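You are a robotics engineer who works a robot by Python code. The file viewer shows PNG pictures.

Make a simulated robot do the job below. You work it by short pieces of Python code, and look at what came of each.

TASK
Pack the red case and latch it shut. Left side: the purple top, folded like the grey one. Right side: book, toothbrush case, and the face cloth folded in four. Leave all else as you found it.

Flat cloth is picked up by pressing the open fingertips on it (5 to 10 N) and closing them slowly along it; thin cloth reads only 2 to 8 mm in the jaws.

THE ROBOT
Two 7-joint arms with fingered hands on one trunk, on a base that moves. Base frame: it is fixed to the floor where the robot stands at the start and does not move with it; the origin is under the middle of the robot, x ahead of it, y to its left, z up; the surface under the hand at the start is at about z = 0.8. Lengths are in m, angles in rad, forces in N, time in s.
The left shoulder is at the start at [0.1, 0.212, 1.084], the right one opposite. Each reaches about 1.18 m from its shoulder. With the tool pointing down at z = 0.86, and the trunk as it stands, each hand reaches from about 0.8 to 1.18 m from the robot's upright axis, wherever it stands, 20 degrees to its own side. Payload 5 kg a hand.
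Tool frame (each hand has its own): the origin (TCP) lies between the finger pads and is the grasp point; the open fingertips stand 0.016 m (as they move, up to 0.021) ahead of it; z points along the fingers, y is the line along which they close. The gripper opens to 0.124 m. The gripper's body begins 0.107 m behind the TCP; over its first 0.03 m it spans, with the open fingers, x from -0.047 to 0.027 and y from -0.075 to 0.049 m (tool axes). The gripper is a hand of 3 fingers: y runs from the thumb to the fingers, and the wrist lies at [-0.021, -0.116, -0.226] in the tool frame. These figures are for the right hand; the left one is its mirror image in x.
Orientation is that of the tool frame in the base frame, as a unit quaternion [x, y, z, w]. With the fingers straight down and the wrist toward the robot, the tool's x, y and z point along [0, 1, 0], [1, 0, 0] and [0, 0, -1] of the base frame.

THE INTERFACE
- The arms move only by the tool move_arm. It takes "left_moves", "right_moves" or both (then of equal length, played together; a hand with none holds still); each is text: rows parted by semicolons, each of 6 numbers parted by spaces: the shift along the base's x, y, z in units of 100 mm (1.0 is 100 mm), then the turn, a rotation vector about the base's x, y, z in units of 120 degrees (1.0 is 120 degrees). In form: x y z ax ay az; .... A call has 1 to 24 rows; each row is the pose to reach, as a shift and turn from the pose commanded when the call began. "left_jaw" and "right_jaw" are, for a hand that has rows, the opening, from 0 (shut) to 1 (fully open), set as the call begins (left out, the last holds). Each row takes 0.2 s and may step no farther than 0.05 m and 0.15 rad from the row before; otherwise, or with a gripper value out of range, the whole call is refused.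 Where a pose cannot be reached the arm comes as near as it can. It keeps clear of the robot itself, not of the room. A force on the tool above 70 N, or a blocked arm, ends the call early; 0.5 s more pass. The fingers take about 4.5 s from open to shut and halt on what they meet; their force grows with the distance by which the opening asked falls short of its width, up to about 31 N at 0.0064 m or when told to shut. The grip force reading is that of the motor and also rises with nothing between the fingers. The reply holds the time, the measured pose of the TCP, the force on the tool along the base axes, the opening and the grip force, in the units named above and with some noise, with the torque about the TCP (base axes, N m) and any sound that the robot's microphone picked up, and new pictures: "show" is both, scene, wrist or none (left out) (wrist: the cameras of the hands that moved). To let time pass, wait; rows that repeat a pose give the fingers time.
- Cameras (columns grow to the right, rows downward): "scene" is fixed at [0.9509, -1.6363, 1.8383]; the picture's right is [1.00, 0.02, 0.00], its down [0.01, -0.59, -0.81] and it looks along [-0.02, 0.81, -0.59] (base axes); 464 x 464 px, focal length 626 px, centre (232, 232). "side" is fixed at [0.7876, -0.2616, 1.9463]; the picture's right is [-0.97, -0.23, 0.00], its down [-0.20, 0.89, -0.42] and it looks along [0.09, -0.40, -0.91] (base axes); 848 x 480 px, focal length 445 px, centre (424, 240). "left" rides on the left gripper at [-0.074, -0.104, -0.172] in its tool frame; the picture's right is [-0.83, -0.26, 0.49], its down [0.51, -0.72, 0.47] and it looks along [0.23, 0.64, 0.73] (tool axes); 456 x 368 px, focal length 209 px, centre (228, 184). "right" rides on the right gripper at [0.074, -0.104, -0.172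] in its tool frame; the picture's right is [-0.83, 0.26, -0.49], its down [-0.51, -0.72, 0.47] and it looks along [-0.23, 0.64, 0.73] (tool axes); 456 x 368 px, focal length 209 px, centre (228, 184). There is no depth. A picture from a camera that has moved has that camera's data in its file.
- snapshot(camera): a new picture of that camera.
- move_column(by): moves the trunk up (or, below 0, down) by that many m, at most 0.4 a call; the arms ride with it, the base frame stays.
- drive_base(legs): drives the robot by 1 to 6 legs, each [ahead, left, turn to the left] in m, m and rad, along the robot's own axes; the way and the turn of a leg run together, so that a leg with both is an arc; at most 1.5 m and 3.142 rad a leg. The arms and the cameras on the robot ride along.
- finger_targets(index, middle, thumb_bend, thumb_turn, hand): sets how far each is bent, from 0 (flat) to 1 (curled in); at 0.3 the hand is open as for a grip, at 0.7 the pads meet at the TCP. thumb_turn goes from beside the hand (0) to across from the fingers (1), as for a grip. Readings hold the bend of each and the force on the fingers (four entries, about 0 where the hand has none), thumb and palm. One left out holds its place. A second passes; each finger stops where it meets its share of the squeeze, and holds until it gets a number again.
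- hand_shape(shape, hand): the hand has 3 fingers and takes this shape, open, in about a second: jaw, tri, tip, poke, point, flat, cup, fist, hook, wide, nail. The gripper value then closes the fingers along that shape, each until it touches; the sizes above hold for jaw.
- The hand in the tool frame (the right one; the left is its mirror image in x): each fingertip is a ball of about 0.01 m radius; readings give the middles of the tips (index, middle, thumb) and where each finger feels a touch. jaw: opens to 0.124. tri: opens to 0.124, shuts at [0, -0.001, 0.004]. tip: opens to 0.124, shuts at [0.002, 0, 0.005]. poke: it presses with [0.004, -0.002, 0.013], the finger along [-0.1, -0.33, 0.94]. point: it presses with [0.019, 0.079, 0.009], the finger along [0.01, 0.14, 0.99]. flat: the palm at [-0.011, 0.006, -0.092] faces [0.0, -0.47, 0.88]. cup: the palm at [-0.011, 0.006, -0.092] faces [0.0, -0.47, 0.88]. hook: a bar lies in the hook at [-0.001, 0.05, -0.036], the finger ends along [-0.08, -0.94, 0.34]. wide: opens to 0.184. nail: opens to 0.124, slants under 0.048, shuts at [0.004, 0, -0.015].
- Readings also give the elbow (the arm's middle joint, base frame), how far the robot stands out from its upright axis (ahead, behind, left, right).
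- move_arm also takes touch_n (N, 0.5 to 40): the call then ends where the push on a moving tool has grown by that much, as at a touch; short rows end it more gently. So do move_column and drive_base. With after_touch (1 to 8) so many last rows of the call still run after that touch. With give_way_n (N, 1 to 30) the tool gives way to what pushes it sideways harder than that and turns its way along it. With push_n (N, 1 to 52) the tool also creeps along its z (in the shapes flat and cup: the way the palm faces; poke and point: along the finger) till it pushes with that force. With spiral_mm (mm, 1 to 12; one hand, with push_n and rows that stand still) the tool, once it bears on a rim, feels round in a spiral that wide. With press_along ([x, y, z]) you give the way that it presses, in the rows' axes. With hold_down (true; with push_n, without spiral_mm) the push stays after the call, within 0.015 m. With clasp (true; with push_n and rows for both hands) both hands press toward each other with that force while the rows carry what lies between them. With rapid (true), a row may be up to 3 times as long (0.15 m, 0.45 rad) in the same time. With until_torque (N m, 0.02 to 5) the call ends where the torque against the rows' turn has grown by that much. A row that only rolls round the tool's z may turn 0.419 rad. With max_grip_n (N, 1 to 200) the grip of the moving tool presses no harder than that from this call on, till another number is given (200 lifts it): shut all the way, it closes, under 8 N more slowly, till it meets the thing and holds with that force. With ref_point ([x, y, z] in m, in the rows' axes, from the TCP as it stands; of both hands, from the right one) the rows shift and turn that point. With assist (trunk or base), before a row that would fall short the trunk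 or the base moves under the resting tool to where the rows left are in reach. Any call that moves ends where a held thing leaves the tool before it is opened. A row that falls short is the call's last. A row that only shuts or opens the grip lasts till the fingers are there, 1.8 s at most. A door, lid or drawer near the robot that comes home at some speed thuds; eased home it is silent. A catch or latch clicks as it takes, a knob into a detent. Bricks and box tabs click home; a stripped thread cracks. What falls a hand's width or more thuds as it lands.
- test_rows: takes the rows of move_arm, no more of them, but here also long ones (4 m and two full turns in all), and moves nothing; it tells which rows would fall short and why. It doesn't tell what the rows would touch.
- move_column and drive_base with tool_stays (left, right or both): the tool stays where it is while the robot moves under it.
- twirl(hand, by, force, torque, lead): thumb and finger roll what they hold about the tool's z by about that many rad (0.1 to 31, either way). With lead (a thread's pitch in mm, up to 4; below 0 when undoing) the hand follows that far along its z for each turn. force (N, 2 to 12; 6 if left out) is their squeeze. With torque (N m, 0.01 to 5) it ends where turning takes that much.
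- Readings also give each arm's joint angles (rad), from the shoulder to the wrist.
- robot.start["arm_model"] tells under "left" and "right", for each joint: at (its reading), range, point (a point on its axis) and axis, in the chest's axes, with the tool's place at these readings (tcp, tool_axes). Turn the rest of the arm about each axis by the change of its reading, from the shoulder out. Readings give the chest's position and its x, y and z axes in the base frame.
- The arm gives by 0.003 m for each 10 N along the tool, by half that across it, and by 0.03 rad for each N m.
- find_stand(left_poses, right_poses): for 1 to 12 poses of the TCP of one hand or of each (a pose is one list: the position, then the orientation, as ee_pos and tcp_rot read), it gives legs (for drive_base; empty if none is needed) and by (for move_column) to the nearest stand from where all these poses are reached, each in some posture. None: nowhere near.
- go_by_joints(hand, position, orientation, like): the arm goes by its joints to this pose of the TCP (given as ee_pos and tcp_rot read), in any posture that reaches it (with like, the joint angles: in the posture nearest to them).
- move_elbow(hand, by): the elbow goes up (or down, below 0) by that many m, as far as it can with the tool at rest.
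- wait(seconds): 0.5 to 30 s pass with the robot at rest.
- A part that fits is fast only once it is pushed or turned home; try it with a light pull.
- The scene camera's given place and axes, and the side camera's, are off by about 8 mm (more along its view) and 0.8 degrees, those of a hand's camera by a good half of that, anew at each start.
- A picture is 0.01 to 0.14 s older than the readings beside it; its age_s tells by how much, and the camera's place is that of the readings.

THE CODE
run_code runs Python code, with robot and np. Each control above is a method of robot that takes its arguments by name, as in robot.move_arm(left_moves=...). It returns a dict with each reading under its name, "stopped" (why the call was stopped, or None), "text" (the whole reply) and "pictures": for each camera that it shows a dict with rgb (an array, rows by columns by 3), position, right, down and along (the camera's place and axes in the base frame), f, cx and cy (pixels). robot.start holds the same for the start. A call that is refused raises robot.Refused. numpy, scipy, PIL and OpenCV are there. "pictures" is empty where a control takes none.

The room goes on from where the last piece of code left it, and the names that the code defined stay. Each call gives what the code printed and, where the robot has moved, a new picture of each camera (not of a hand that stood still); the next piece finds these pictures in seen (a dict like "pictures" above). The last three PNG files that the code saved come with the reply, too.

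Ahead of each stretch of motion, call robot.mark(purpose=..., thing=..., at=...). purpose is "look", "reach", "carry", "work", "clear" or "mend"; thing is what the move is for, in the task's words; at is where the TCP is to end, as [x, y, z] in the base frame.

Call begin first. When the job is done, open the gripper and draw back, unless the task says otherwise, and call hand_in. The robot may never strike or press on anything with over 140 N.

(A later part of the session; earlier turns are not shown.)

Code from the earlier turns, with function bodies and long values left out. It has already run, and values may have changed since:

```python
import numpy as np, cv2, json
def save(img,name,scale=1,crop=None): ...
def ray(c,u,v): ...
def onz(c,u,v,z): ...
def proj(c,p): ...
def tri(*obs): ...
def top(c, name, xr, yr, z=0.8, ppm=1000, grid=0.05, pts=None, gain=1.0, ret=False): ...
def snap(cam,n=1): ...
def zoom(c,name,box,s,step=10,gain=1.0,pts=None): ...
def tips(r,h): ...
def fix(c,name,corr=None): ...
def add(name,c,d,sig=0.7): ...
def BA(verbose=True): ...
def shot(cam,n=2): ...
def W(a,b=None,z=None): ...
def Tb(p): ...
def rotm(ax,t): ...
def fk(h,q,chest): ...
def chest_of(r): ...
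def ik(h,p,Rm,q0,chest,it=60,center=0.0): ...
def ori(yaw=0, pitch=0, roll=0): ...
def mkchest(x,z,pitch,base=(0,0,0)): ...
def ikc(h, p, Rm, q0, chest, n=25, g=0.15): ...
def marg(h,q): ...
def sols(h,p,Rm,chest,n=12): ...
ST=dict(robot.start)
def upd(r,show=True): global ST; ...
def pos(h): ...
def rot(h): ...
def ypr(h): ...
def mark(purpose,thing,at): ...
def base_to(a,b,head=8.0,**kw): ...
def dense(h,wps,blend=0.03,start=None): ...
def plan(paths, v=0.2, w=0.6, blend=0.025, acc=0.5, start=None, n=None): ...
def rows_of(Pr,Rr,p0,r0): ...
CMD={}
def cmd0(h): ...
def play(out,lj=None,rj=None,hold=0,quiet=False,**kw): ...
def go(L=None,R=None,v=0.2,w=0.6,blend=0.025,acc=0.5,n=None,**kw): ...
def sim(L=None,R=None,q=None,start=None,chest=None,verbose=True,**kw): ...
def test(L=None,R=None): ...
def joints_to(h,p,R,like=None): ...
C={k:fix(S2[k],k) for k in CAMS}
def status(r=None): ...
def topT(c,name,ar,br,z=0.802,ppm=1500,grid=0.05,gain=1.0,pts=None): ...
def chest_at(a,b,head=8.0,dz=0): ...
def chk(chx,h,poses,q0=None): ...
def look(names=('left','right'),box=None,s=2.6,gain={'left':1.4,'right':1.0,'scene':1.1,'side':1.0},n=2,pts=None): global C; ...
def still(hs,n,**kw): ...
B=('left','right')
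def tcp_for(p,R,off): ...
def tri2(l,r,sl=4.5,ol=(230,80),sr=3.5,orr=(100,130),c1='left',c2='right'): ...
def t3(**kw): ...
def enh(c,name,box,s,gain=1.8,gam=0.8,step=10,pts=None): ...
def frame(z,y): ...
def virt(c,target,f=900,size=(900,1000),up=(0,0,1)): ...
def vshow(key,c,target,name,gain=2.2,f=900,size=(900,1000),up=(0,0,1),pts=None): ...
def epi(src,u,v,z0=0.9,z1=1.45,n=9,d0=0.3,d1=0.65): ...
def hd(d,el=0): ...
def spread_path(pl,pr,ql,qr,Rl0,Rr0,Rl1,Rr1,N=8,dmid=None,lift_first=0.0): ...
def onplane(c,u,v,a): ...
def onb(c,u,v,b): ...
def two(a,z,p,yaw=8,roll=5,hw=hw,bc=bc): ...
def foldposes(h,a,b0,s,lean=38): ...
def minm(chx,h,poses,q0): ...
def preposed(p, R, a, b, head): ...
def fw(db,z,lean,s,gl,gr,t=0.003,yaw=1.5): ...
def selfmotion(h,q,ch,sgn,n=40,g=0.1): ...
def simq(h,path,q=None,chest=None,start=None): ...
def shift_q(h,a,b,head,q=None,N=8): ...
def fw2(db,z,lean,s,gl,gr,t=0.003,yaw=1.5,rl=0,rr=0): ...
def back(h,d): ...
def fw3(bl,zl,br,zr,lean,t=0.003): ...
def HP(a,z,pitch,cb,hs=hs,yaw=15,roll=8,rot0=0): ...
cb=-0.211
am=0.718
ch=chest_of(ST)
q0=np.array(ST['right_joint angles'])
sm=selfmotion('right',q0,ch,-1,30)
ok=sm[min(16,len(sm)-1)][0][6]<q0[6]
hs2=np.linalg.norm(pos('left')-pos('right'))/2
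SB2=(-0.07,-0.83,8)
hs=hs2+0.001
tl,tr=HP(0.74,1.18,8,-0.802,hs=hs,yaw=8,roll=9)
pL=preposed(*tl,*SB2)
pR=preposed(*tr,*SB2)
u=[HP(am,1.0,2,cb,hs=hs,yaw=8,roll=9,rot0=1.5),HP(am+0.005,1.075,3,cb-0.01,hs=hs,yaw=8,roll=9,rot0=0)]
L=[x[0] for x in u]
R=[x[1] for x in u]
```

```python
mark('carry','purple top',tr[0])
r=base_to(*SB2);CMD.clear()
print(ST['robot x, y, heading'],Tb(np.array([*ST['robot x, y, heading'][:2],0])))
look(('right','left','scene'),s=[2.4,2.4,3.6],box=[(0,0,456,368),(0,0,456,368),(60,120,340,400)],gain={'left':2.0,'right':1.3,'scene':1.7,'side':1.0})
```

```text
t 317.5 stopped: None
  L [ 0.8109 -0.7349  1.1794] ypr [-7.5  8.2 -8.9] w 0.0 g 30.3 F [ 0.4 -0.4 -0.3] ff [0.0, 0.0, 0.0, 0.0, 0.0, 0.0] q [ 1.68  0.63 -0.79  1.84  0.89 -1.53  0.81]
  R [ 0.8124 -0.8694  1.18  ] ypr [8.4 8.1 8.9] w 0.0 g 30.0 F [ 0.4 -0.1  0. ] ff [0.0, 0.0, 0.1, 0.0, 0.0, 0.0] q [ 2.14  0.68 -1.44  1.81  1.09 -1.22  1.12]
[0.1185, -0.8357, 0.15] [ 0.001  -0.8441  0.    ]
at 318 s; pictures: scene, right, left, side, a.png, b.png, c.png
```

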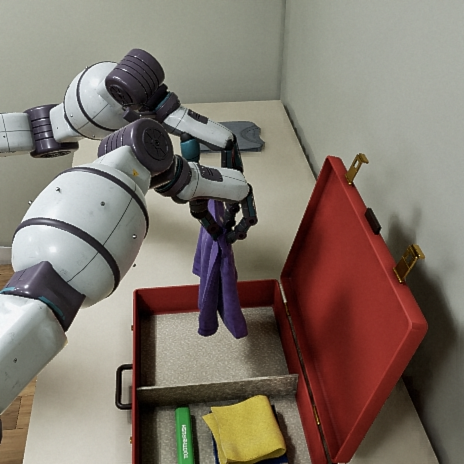

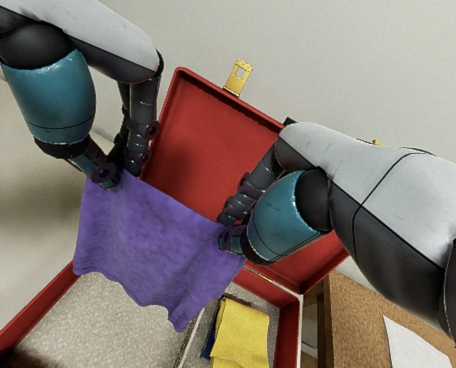

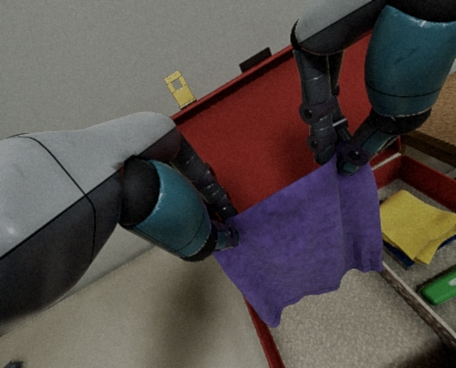

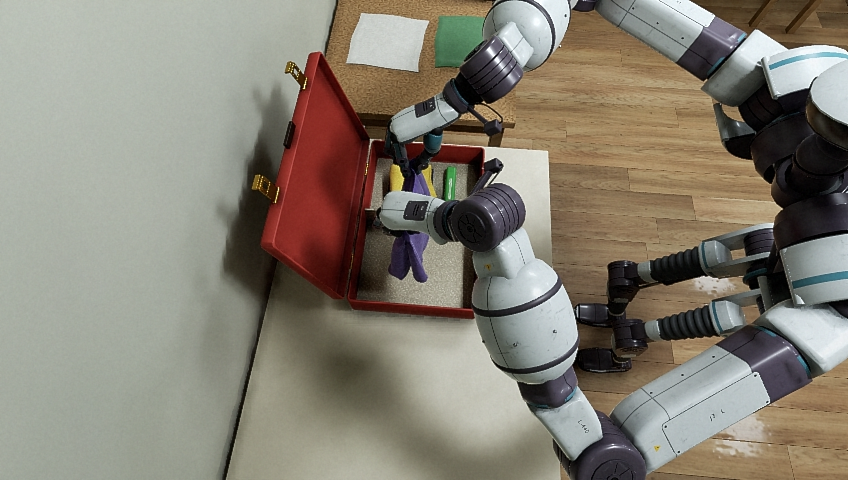

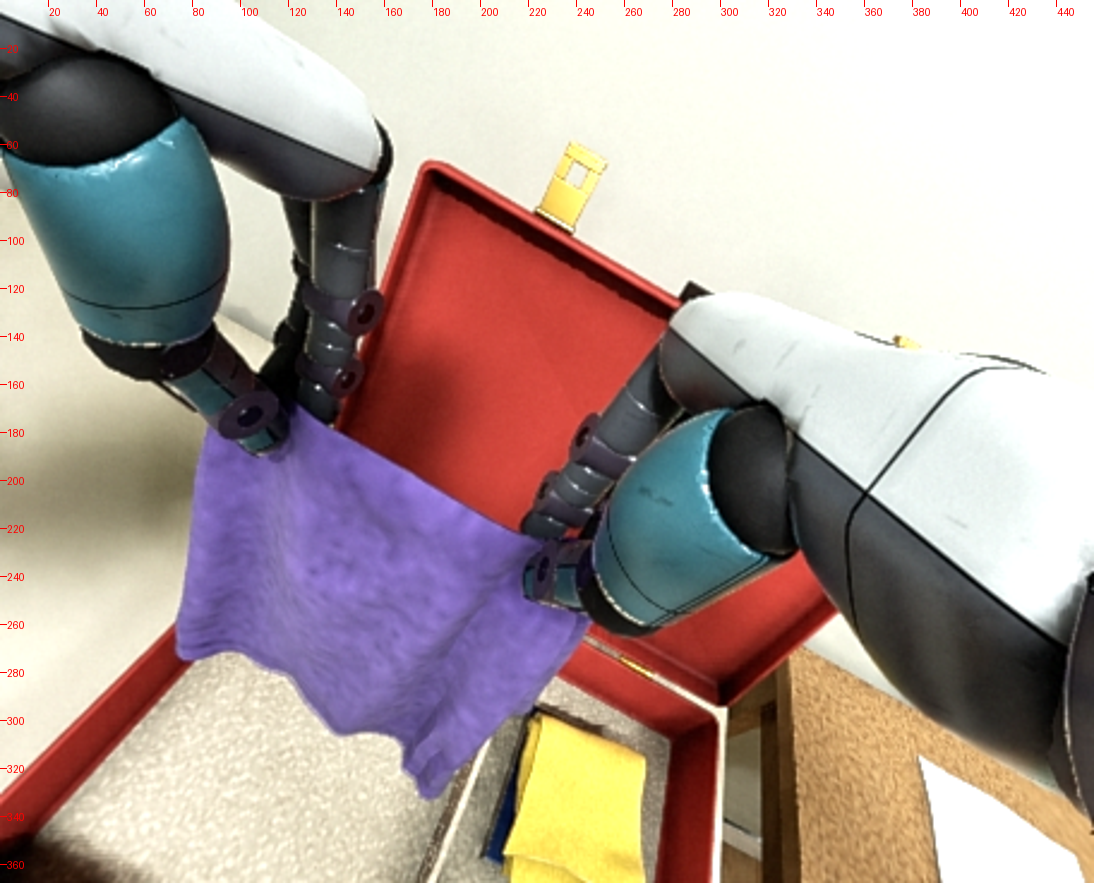

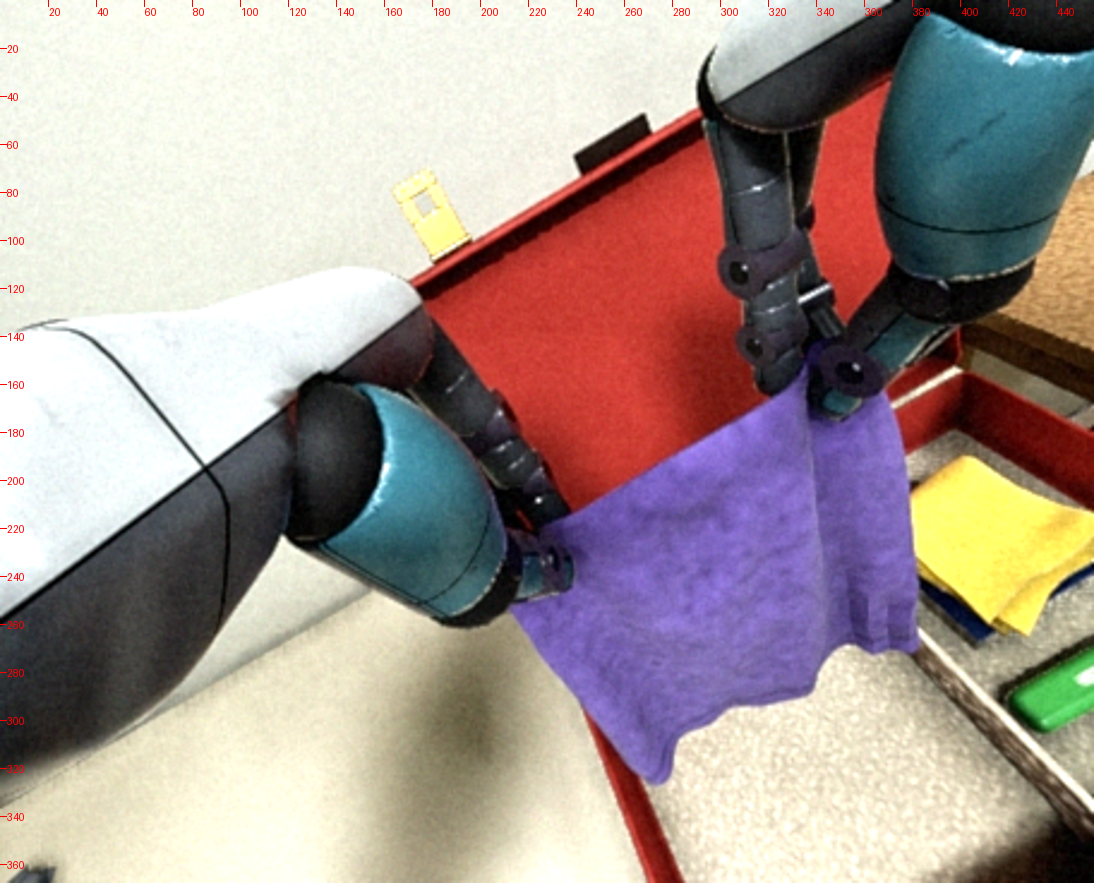

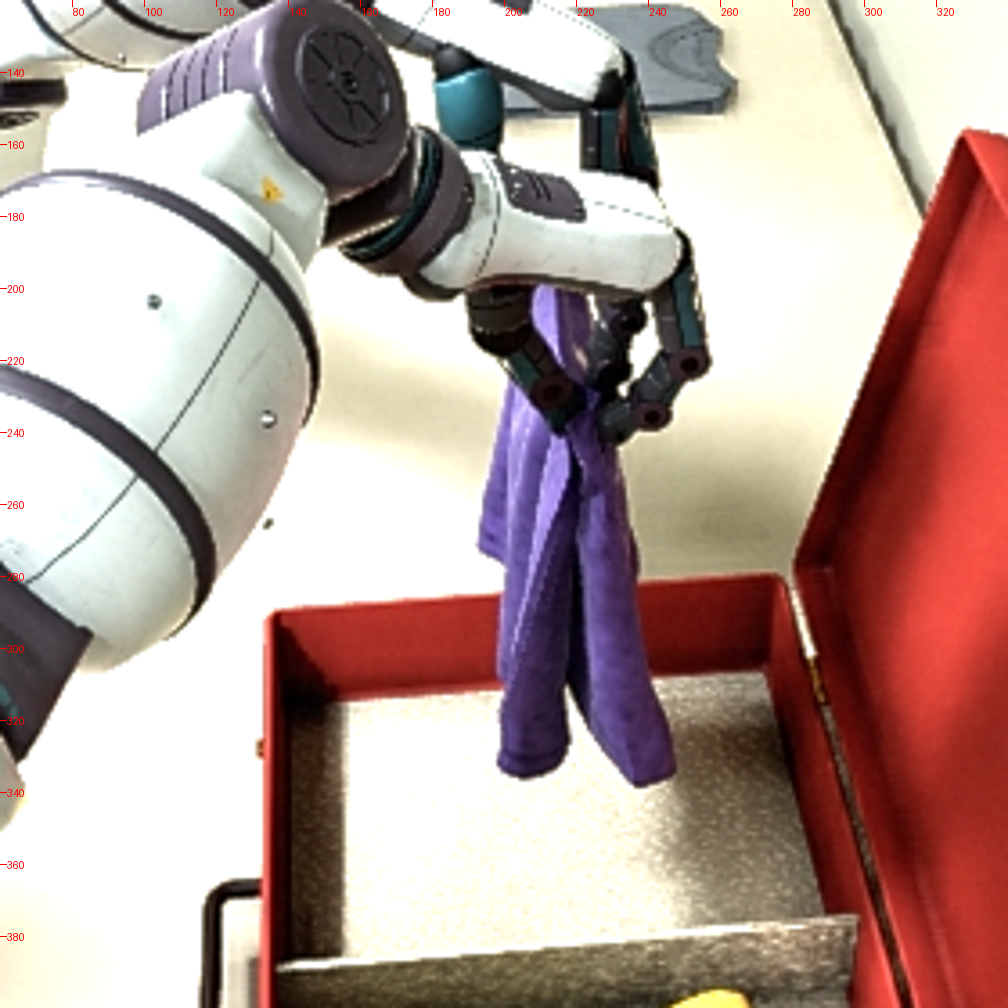

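```python
print(t3(left=(274,325),right=(74,275)),t3(left=(382,270),right=(178,333),scene=(198,333)))
print(onb(C['scene'],237,338,-0.90),onb(C['scene'],247,334,-0.89))
C['side']=shot('side',4);zoom(C['side'],'a.png',(330,130,510,330),5,step=10,gain=1.5)
cbk=-0.802
def PP(a,z,p,cb=cbk): return HP(a,z,p,cb,hs=hs,yaw=8,roll=9)
w1=[PP(0.865,1.145,8),PP(0.885,1.095,10),PP(0.935,1.075,14)]
w2=[PP(0.915,1.04,16),PP(0.80,0.96,18),PP(0.715,0.897,16),PP(0.708,0.859,14)]
L=[x[0] for x in w1+w2];R=[x[1] for x in w1+w2]
sim(L,R);test(L,R)
```

```text
(array([ 0.768 , -0.7047,  0.9443]), array([0.0032, 0.0032])) (array([ 0.7622, -0.8907,  0.9589]), array([0.0018, 0.0017, 0.0003]))
[ 0.836 -0.9    0.947] [ 0.857 -0.89   0.945]
left rows 15 min margin 0.41 max err 0.000 q end [ 1.14  0.83 -0.98  2.1   0.36 -1.1   1.09] elbow end [ 0.3  -0.3   0.99] elbow zmin 0.99
right rows 15 min margin 0.43 max err 0.000 q end [ 1.21  0.7  -1.08  2.08  0.27 -1.21  1.18] elbow end [ 0.35 -1.33  0.98] elbow zmin 0.98
every row is in reach
left fingertips at the last pose, as now bent (base frame): [[0.814, -0.636, 0.856], [0.813, -0.614, 0.855], [0.792, -0.63, 0.852]]
right fingertips at the last pose, as now bent (base frame): [[0.825, -0.751, 0.856], [0.831, -0.775, 0.855], [0.809, -0.763, 0.852]]
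at 318 s; pictures: scene, side, a.png
```

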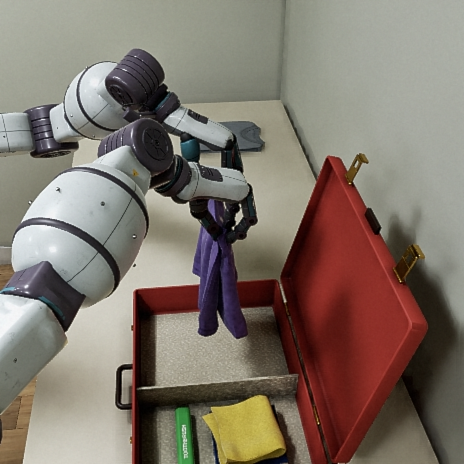

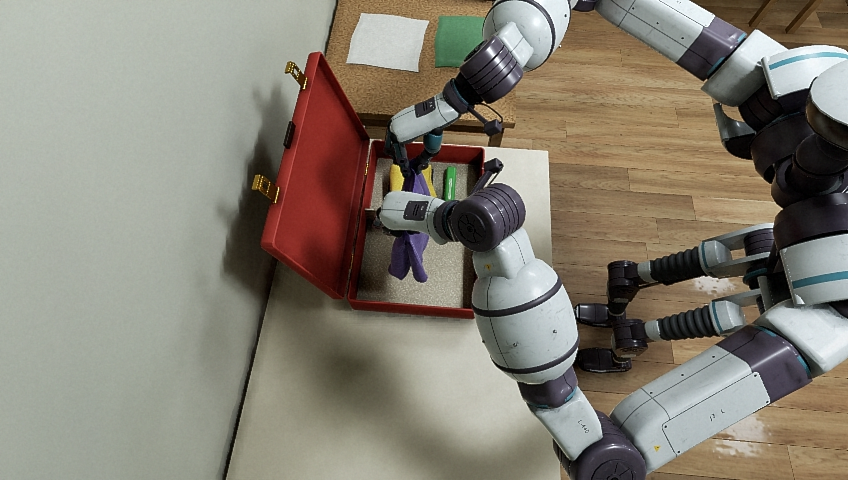

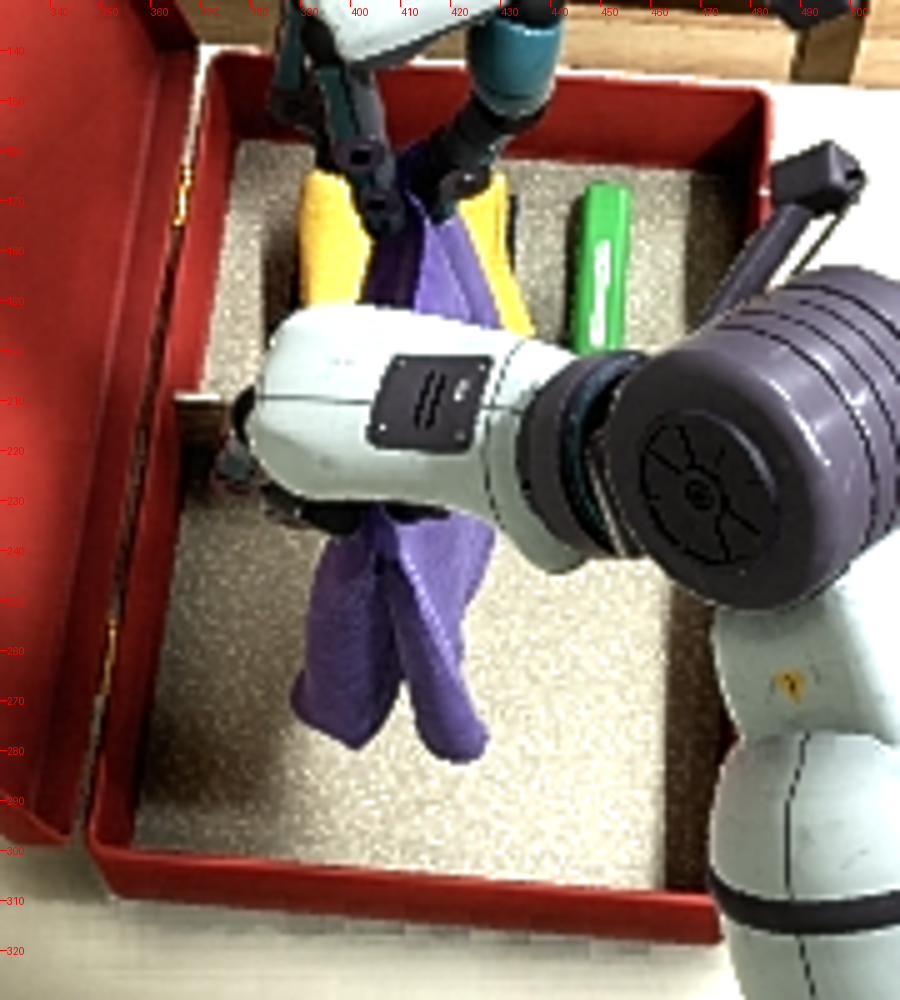

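```python
w1=[PP(0.868,1.14,9),PP(0.89,1.09,12),PP(0.958,1.078,19)]
L=[x[0] for x in w1];R=[x[1] for x in w1]
mark('carry','purple top',R[-1][0])
r=go(L,R,v=0.1,w=0.4,blend=0.012,acc=0.3)
C['side']=shot('side',4);zoom(C['side'],'a.png',(290,130,510,330),4.5,step=10,gain=1.6)
C['scene']=shot('scene',4);zoom(C['scene'],'b.png',(120,200,340,420),4.5,step=10,gain=1.7)
C['left']=shot('left',3);C['right']=shot('right',3);zoom(C['right'],'c.png',(0,0,456,368),2.4,step=20,gain=1.3)
```

```text
t 321.3 stopped: None
  L [ 0.9582 -0.7339  1.0774] ypr [-8.1 19.  -9.1] w 0.0 g 29.9 F [0.6 0.1 0. ] ff [0.1, 0.0, 0.0, 0.0, 0.0, 0.1] q [ 1.57  0.53 -0.85  1.53  0.66 -1.11  0.7 ]
  R [ 0.9575 -0.8683  1.0778] ypr [ 8.1 18.9  9.1] w 0.0 g 30.4 F [ 0.6 -0.3 -1.1] ff [0.0, 0.1, 0.1, 0.0, 0.0, 0.0] q [ 1.97  0.57 -1.48  1.52  0.78 -0.91  1.13]
at 322 s; pictures: scene, right, left, side, a.png, b.png, c.png
```

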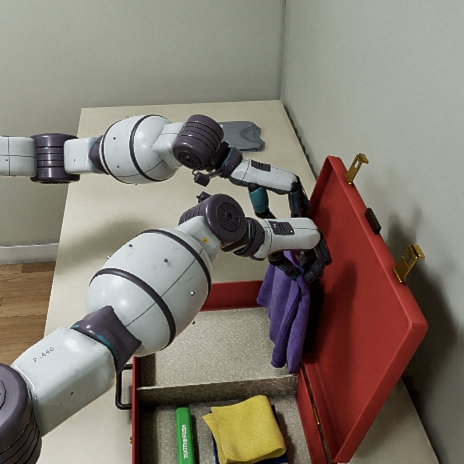

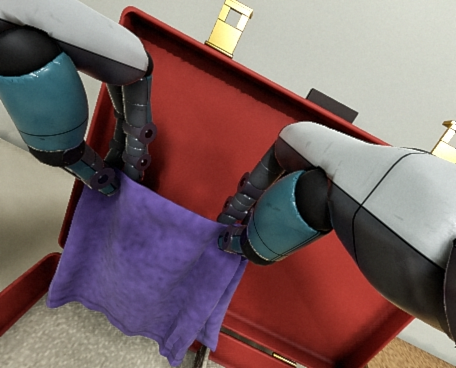

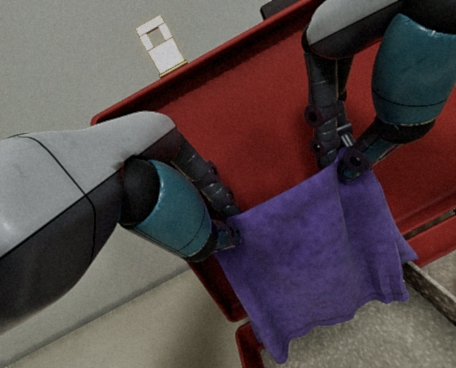

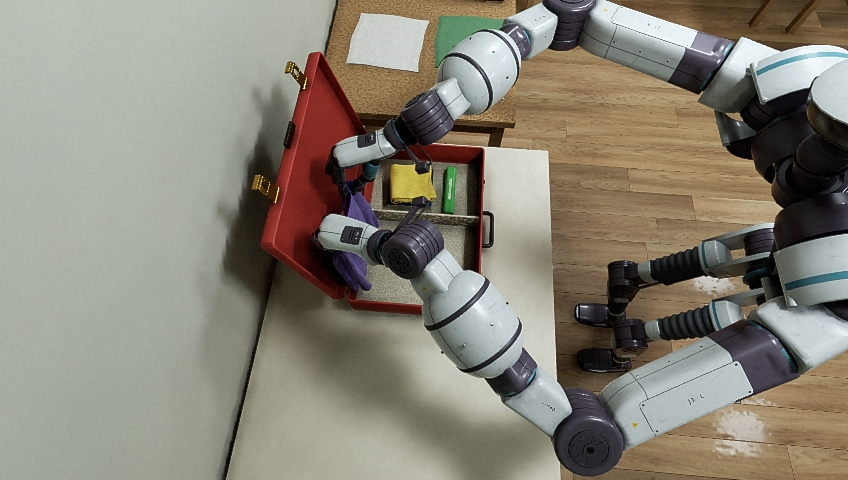

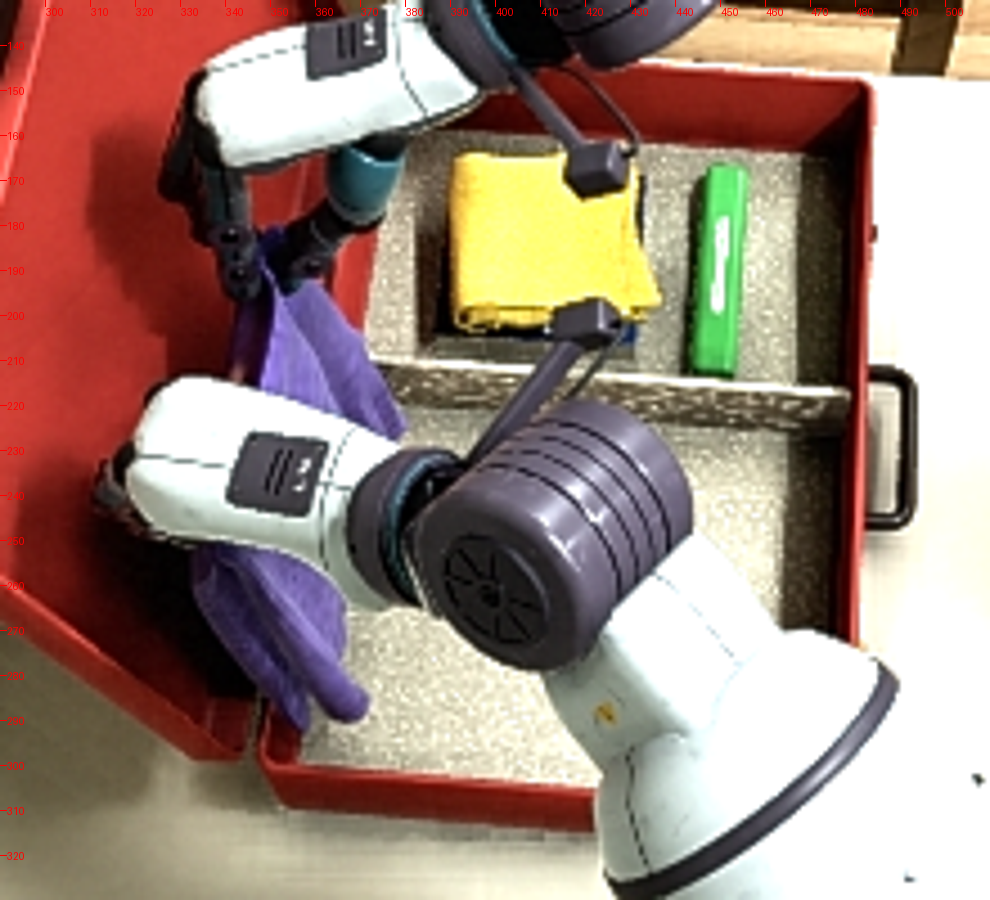

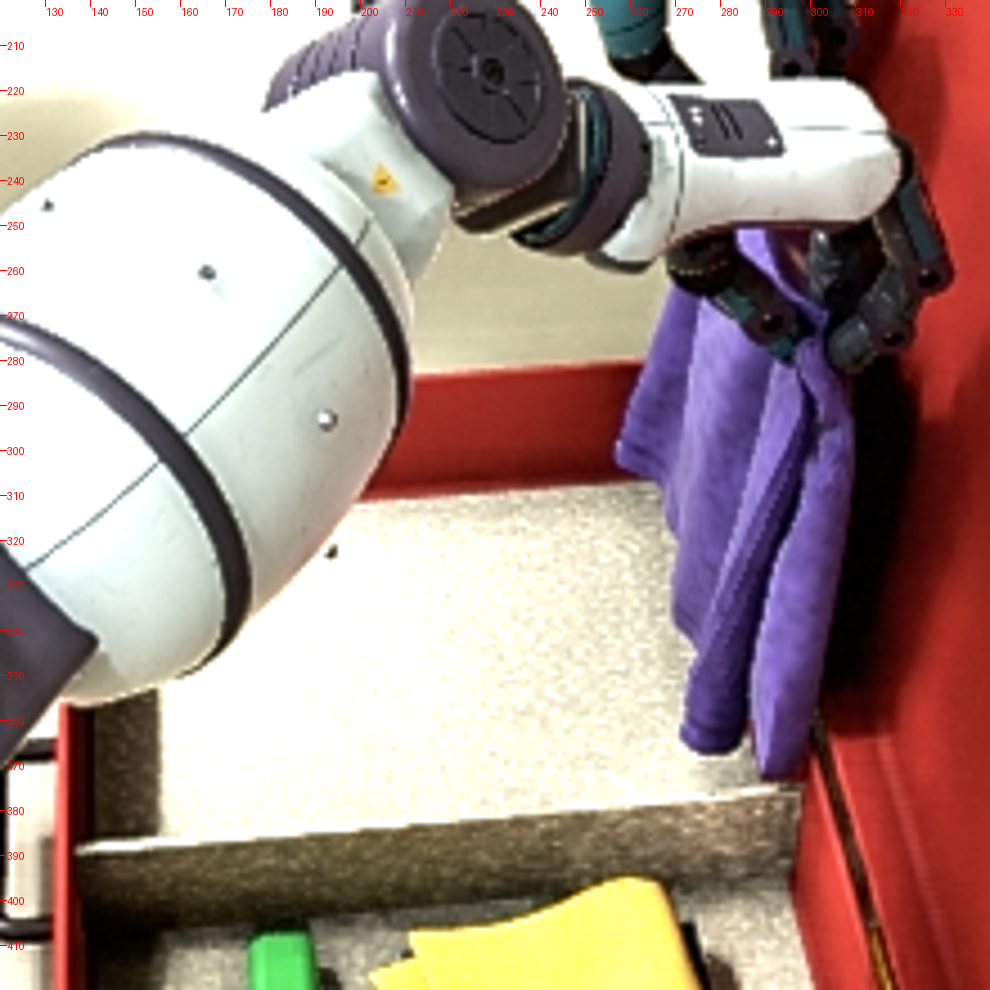

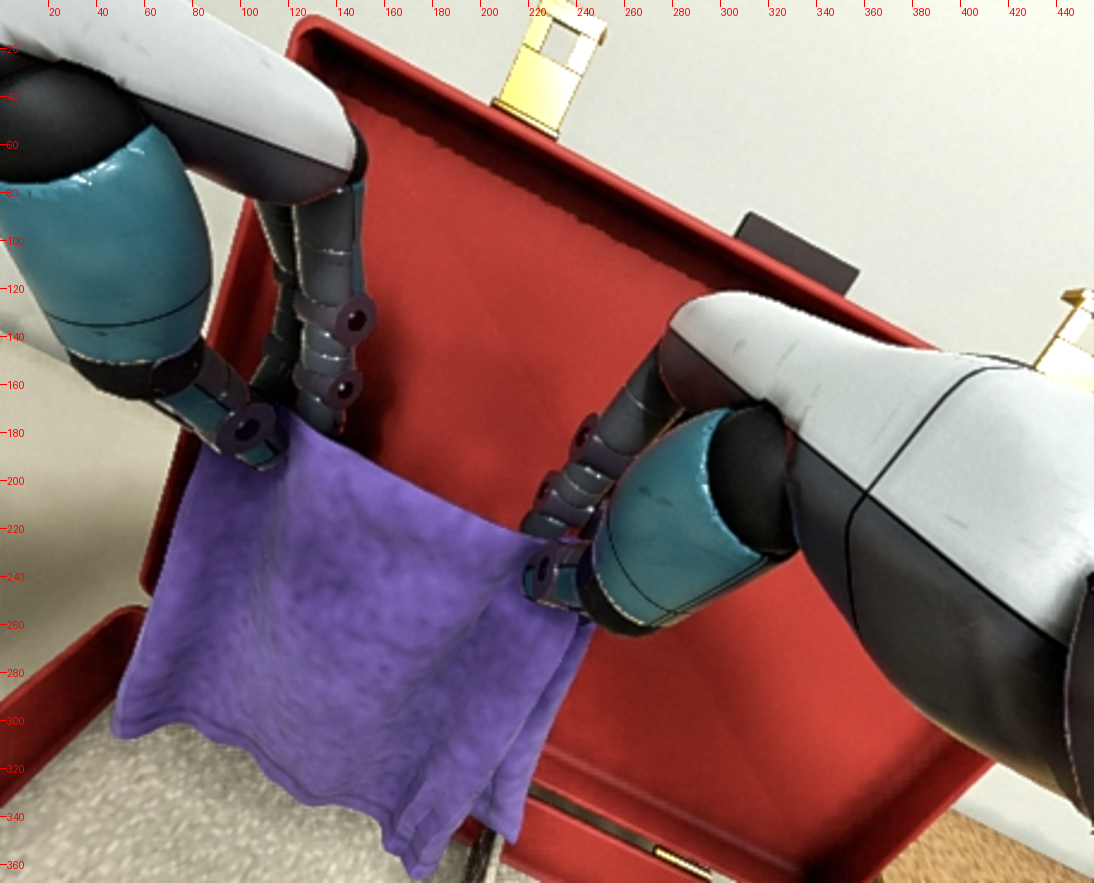

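```python
print(t3(left=(281,364),right=(48,307)),t3(left=(405,301),right=(176,365),scene=(272,365)),t3(left=(416,259),right=(213,351),scene=(290,372)))
print([Tb(onz(C['side'],358,292,z)).round(3) for z in(0.84,0.85,0.86)])
```

```text
(array([ 0.9157, -0.6989,  0.8306]), array([0.001, 0.001])) (array([ 0.9112, -0.8929,  0.8519]), array([0.0039, 0.0043, 0.0009])) (array([ 0.9378, -0.9356,  0.8762]), array([0.0022, 0.0025, 0.0004]))
[array([ 0.943, -0.702,  0.84 ]), array([ 0.942, -0.699,  0.85 ]), array([ 0.94 , -0.696,  0.86 ])]
at 322 s; pictures: none, as the robot has not moved
```

```python
w=[PP(0.94,1.073,19,cb=-0.791)]
mark('carry','purple top',w[-1][1][0])
r=go([x[0] for x in w],[x[1] for x in w],v=0.06,acc=0.2)
C['side']=shot('side',4);zoom(C['side'],'a.png',(300,160,440,320),6,step=10,gain=1.6)
C['scene']=shot('scene',4);zoom(C['scene'],'b.png',(220,260,340,410),6.5,step=10,gain=1.7)
C['left']=shot('left',3);C['right']=shot('right',3);zoom(C['left'],'c.png',(200,130,456,368),4,step=10,gain=2.2)
```

```text
t 322.8 stopped: None
  L [ 0.9406 -0.7231  1.072 ] ypr [-8.1 19.1 -9. ] w 0.0 g 29.9 F [ 0.1  0.1 -0.4] ff [0.0, 0.0, 0.0, 0.0, 0.0, 0.0] q [ 1.54  0.57 -0.84  1.59  0.65 -1.12  0.71]
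  R [ 0.94   -0.8573  1.0725] ypr [ 8.3 19.2  9.1] w 0.0 g 30.1 F [ 1.  -0.3 -0.9] ff [0.1, 0.0, 0.1, 0.0, 0.0, 0.1] q [ 1.96  0.58 -1.48  1.57  0.74 -0.95  1.18]
at 323 s; pictures: scene, right, left, side, a.png, b.png, c.png
```

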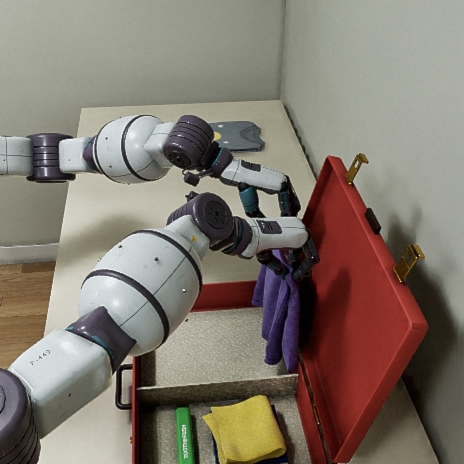

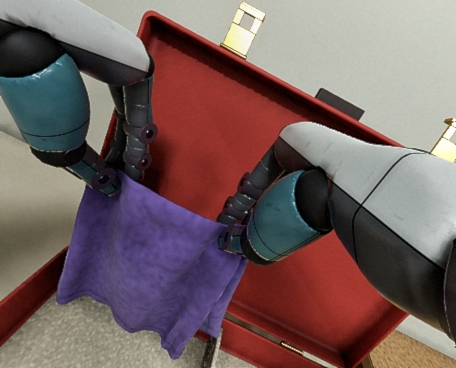

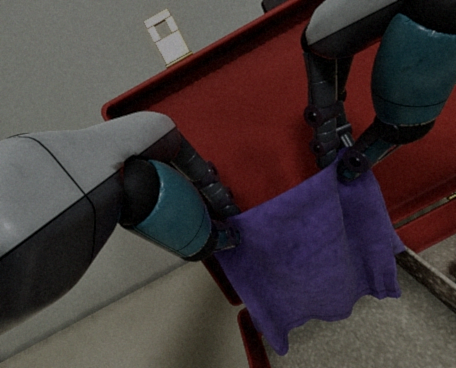

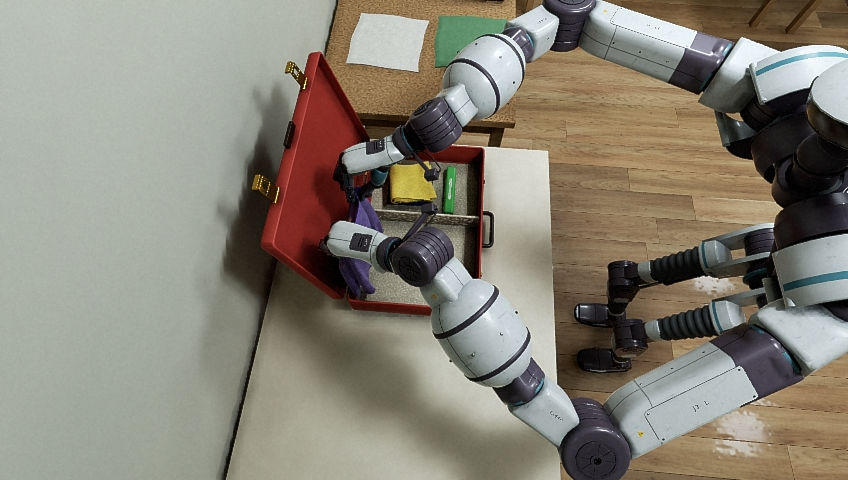

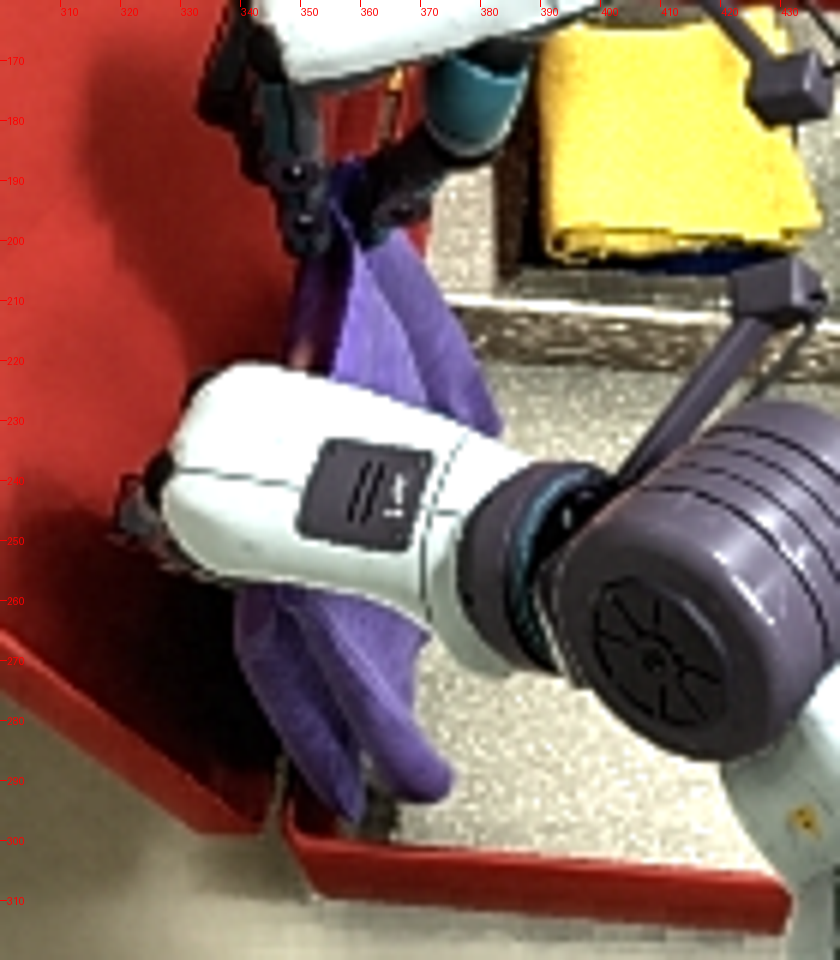

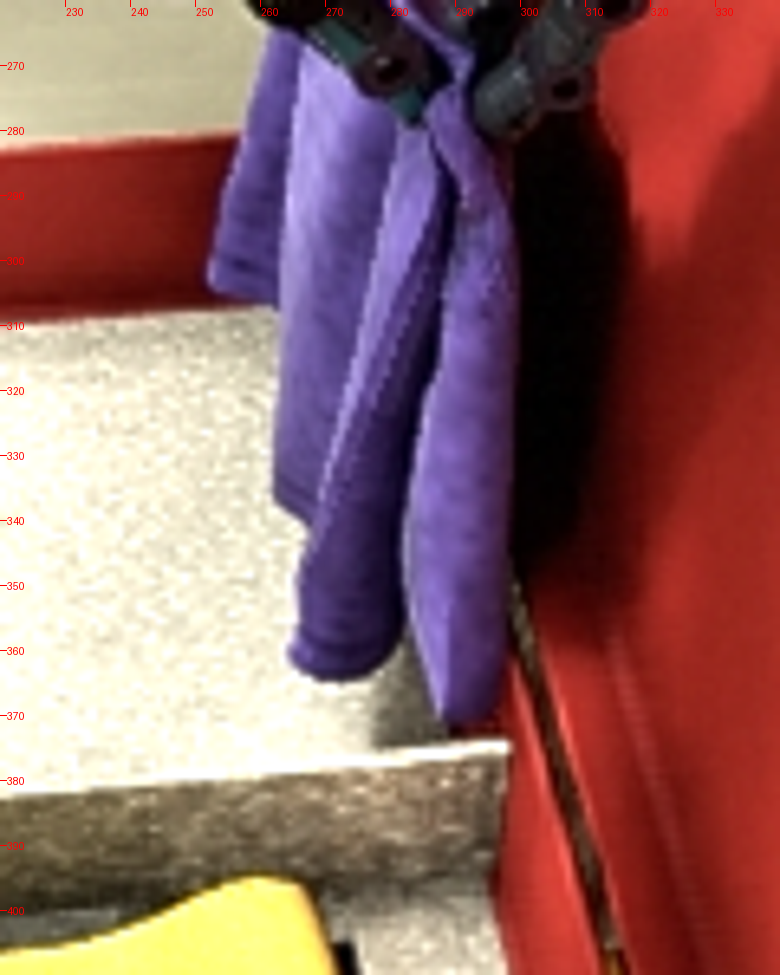

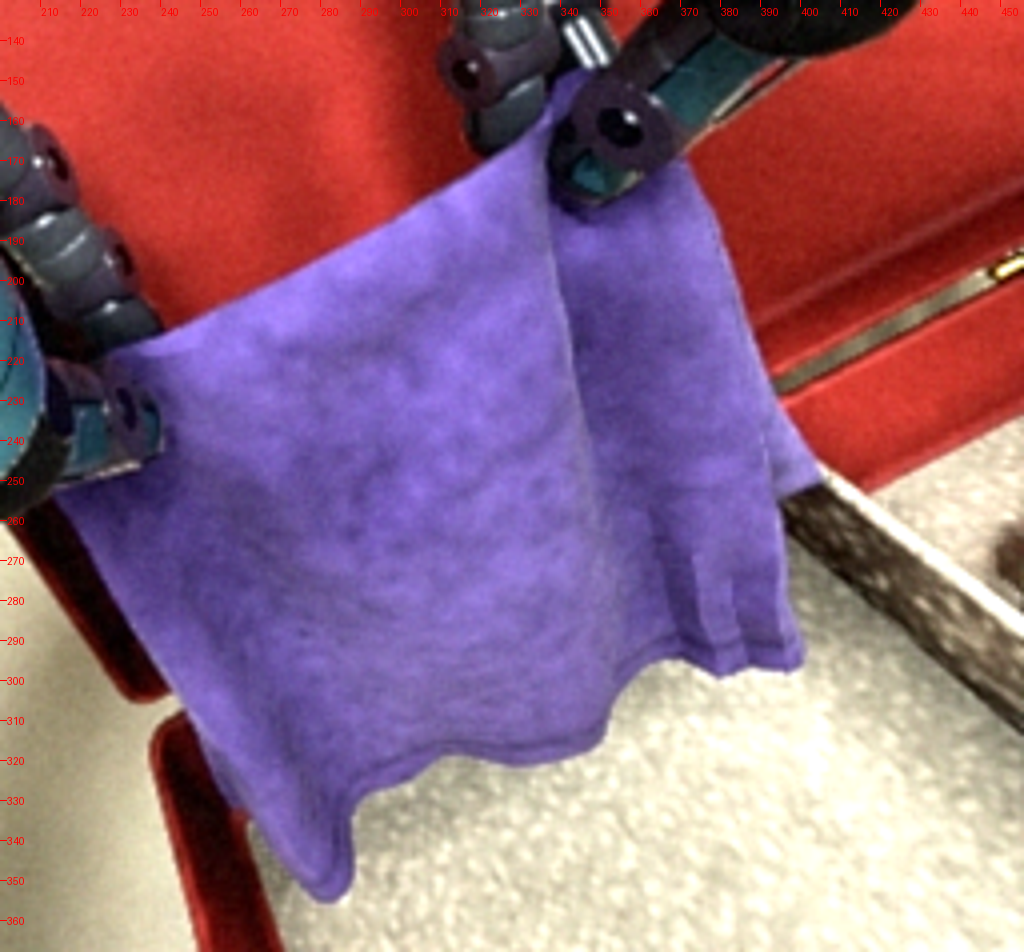

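```python
w=[PP(0.915,1.048,19,cb=-0.792),PP(0.81,0.975,19,cb=-0.797),PP(0.705,0.90,14,cb=-0.801)]
L=[x[0] for x in w];R=[x[1] for x in w]
mark('carry','purple top',R[-1][0])
r=go(L,R,v=0.14,w=0.5,blend=0.02,acc=0.6)
C['side']=shot('side',4);zoom(C['side'],'a.png',(330,170,510,330),5.5,step=10,gain=1.6)
C['scene']=shot('scene',4);zoom(C['scene'],'b.png',(110,250,320,410),5,step=10,gain=1.7)
C['left']=shot('left',3);C['right']=shot('right',3);zoom(C['right'],'c.png',(0,0,456,368),2.4,step=20,gain=1.3)
```

```text
t 326.3 stopped: None
  L [ 0.7053 -0.7336  0.8996] ypr [-8. 14. -9.] w 0.0 g 30.1 F [ 0.6  0.3 -0.1] ff [0.1, 0.0, 0.0, 0.0, 0.0, 0.0] q [ 1.13  0.81 -0.88  2.14  0.41 -1.18  1.03]
  R [ 0.7048 -0.8679  0.9001] ypr [ 8.2 13.9  8.9] w 0.0 g 29.4 F [ 0.6  0.  -0.6] ff [0.1, 0.0, 0.1, 0.0, 0.1, 0.1] q [ 1.71  0.78 -1.59  2.12  0.38 -1.14  1.53]
at 327 s; pictures: scene, right, left, side, a.png, b.png, c.png
```

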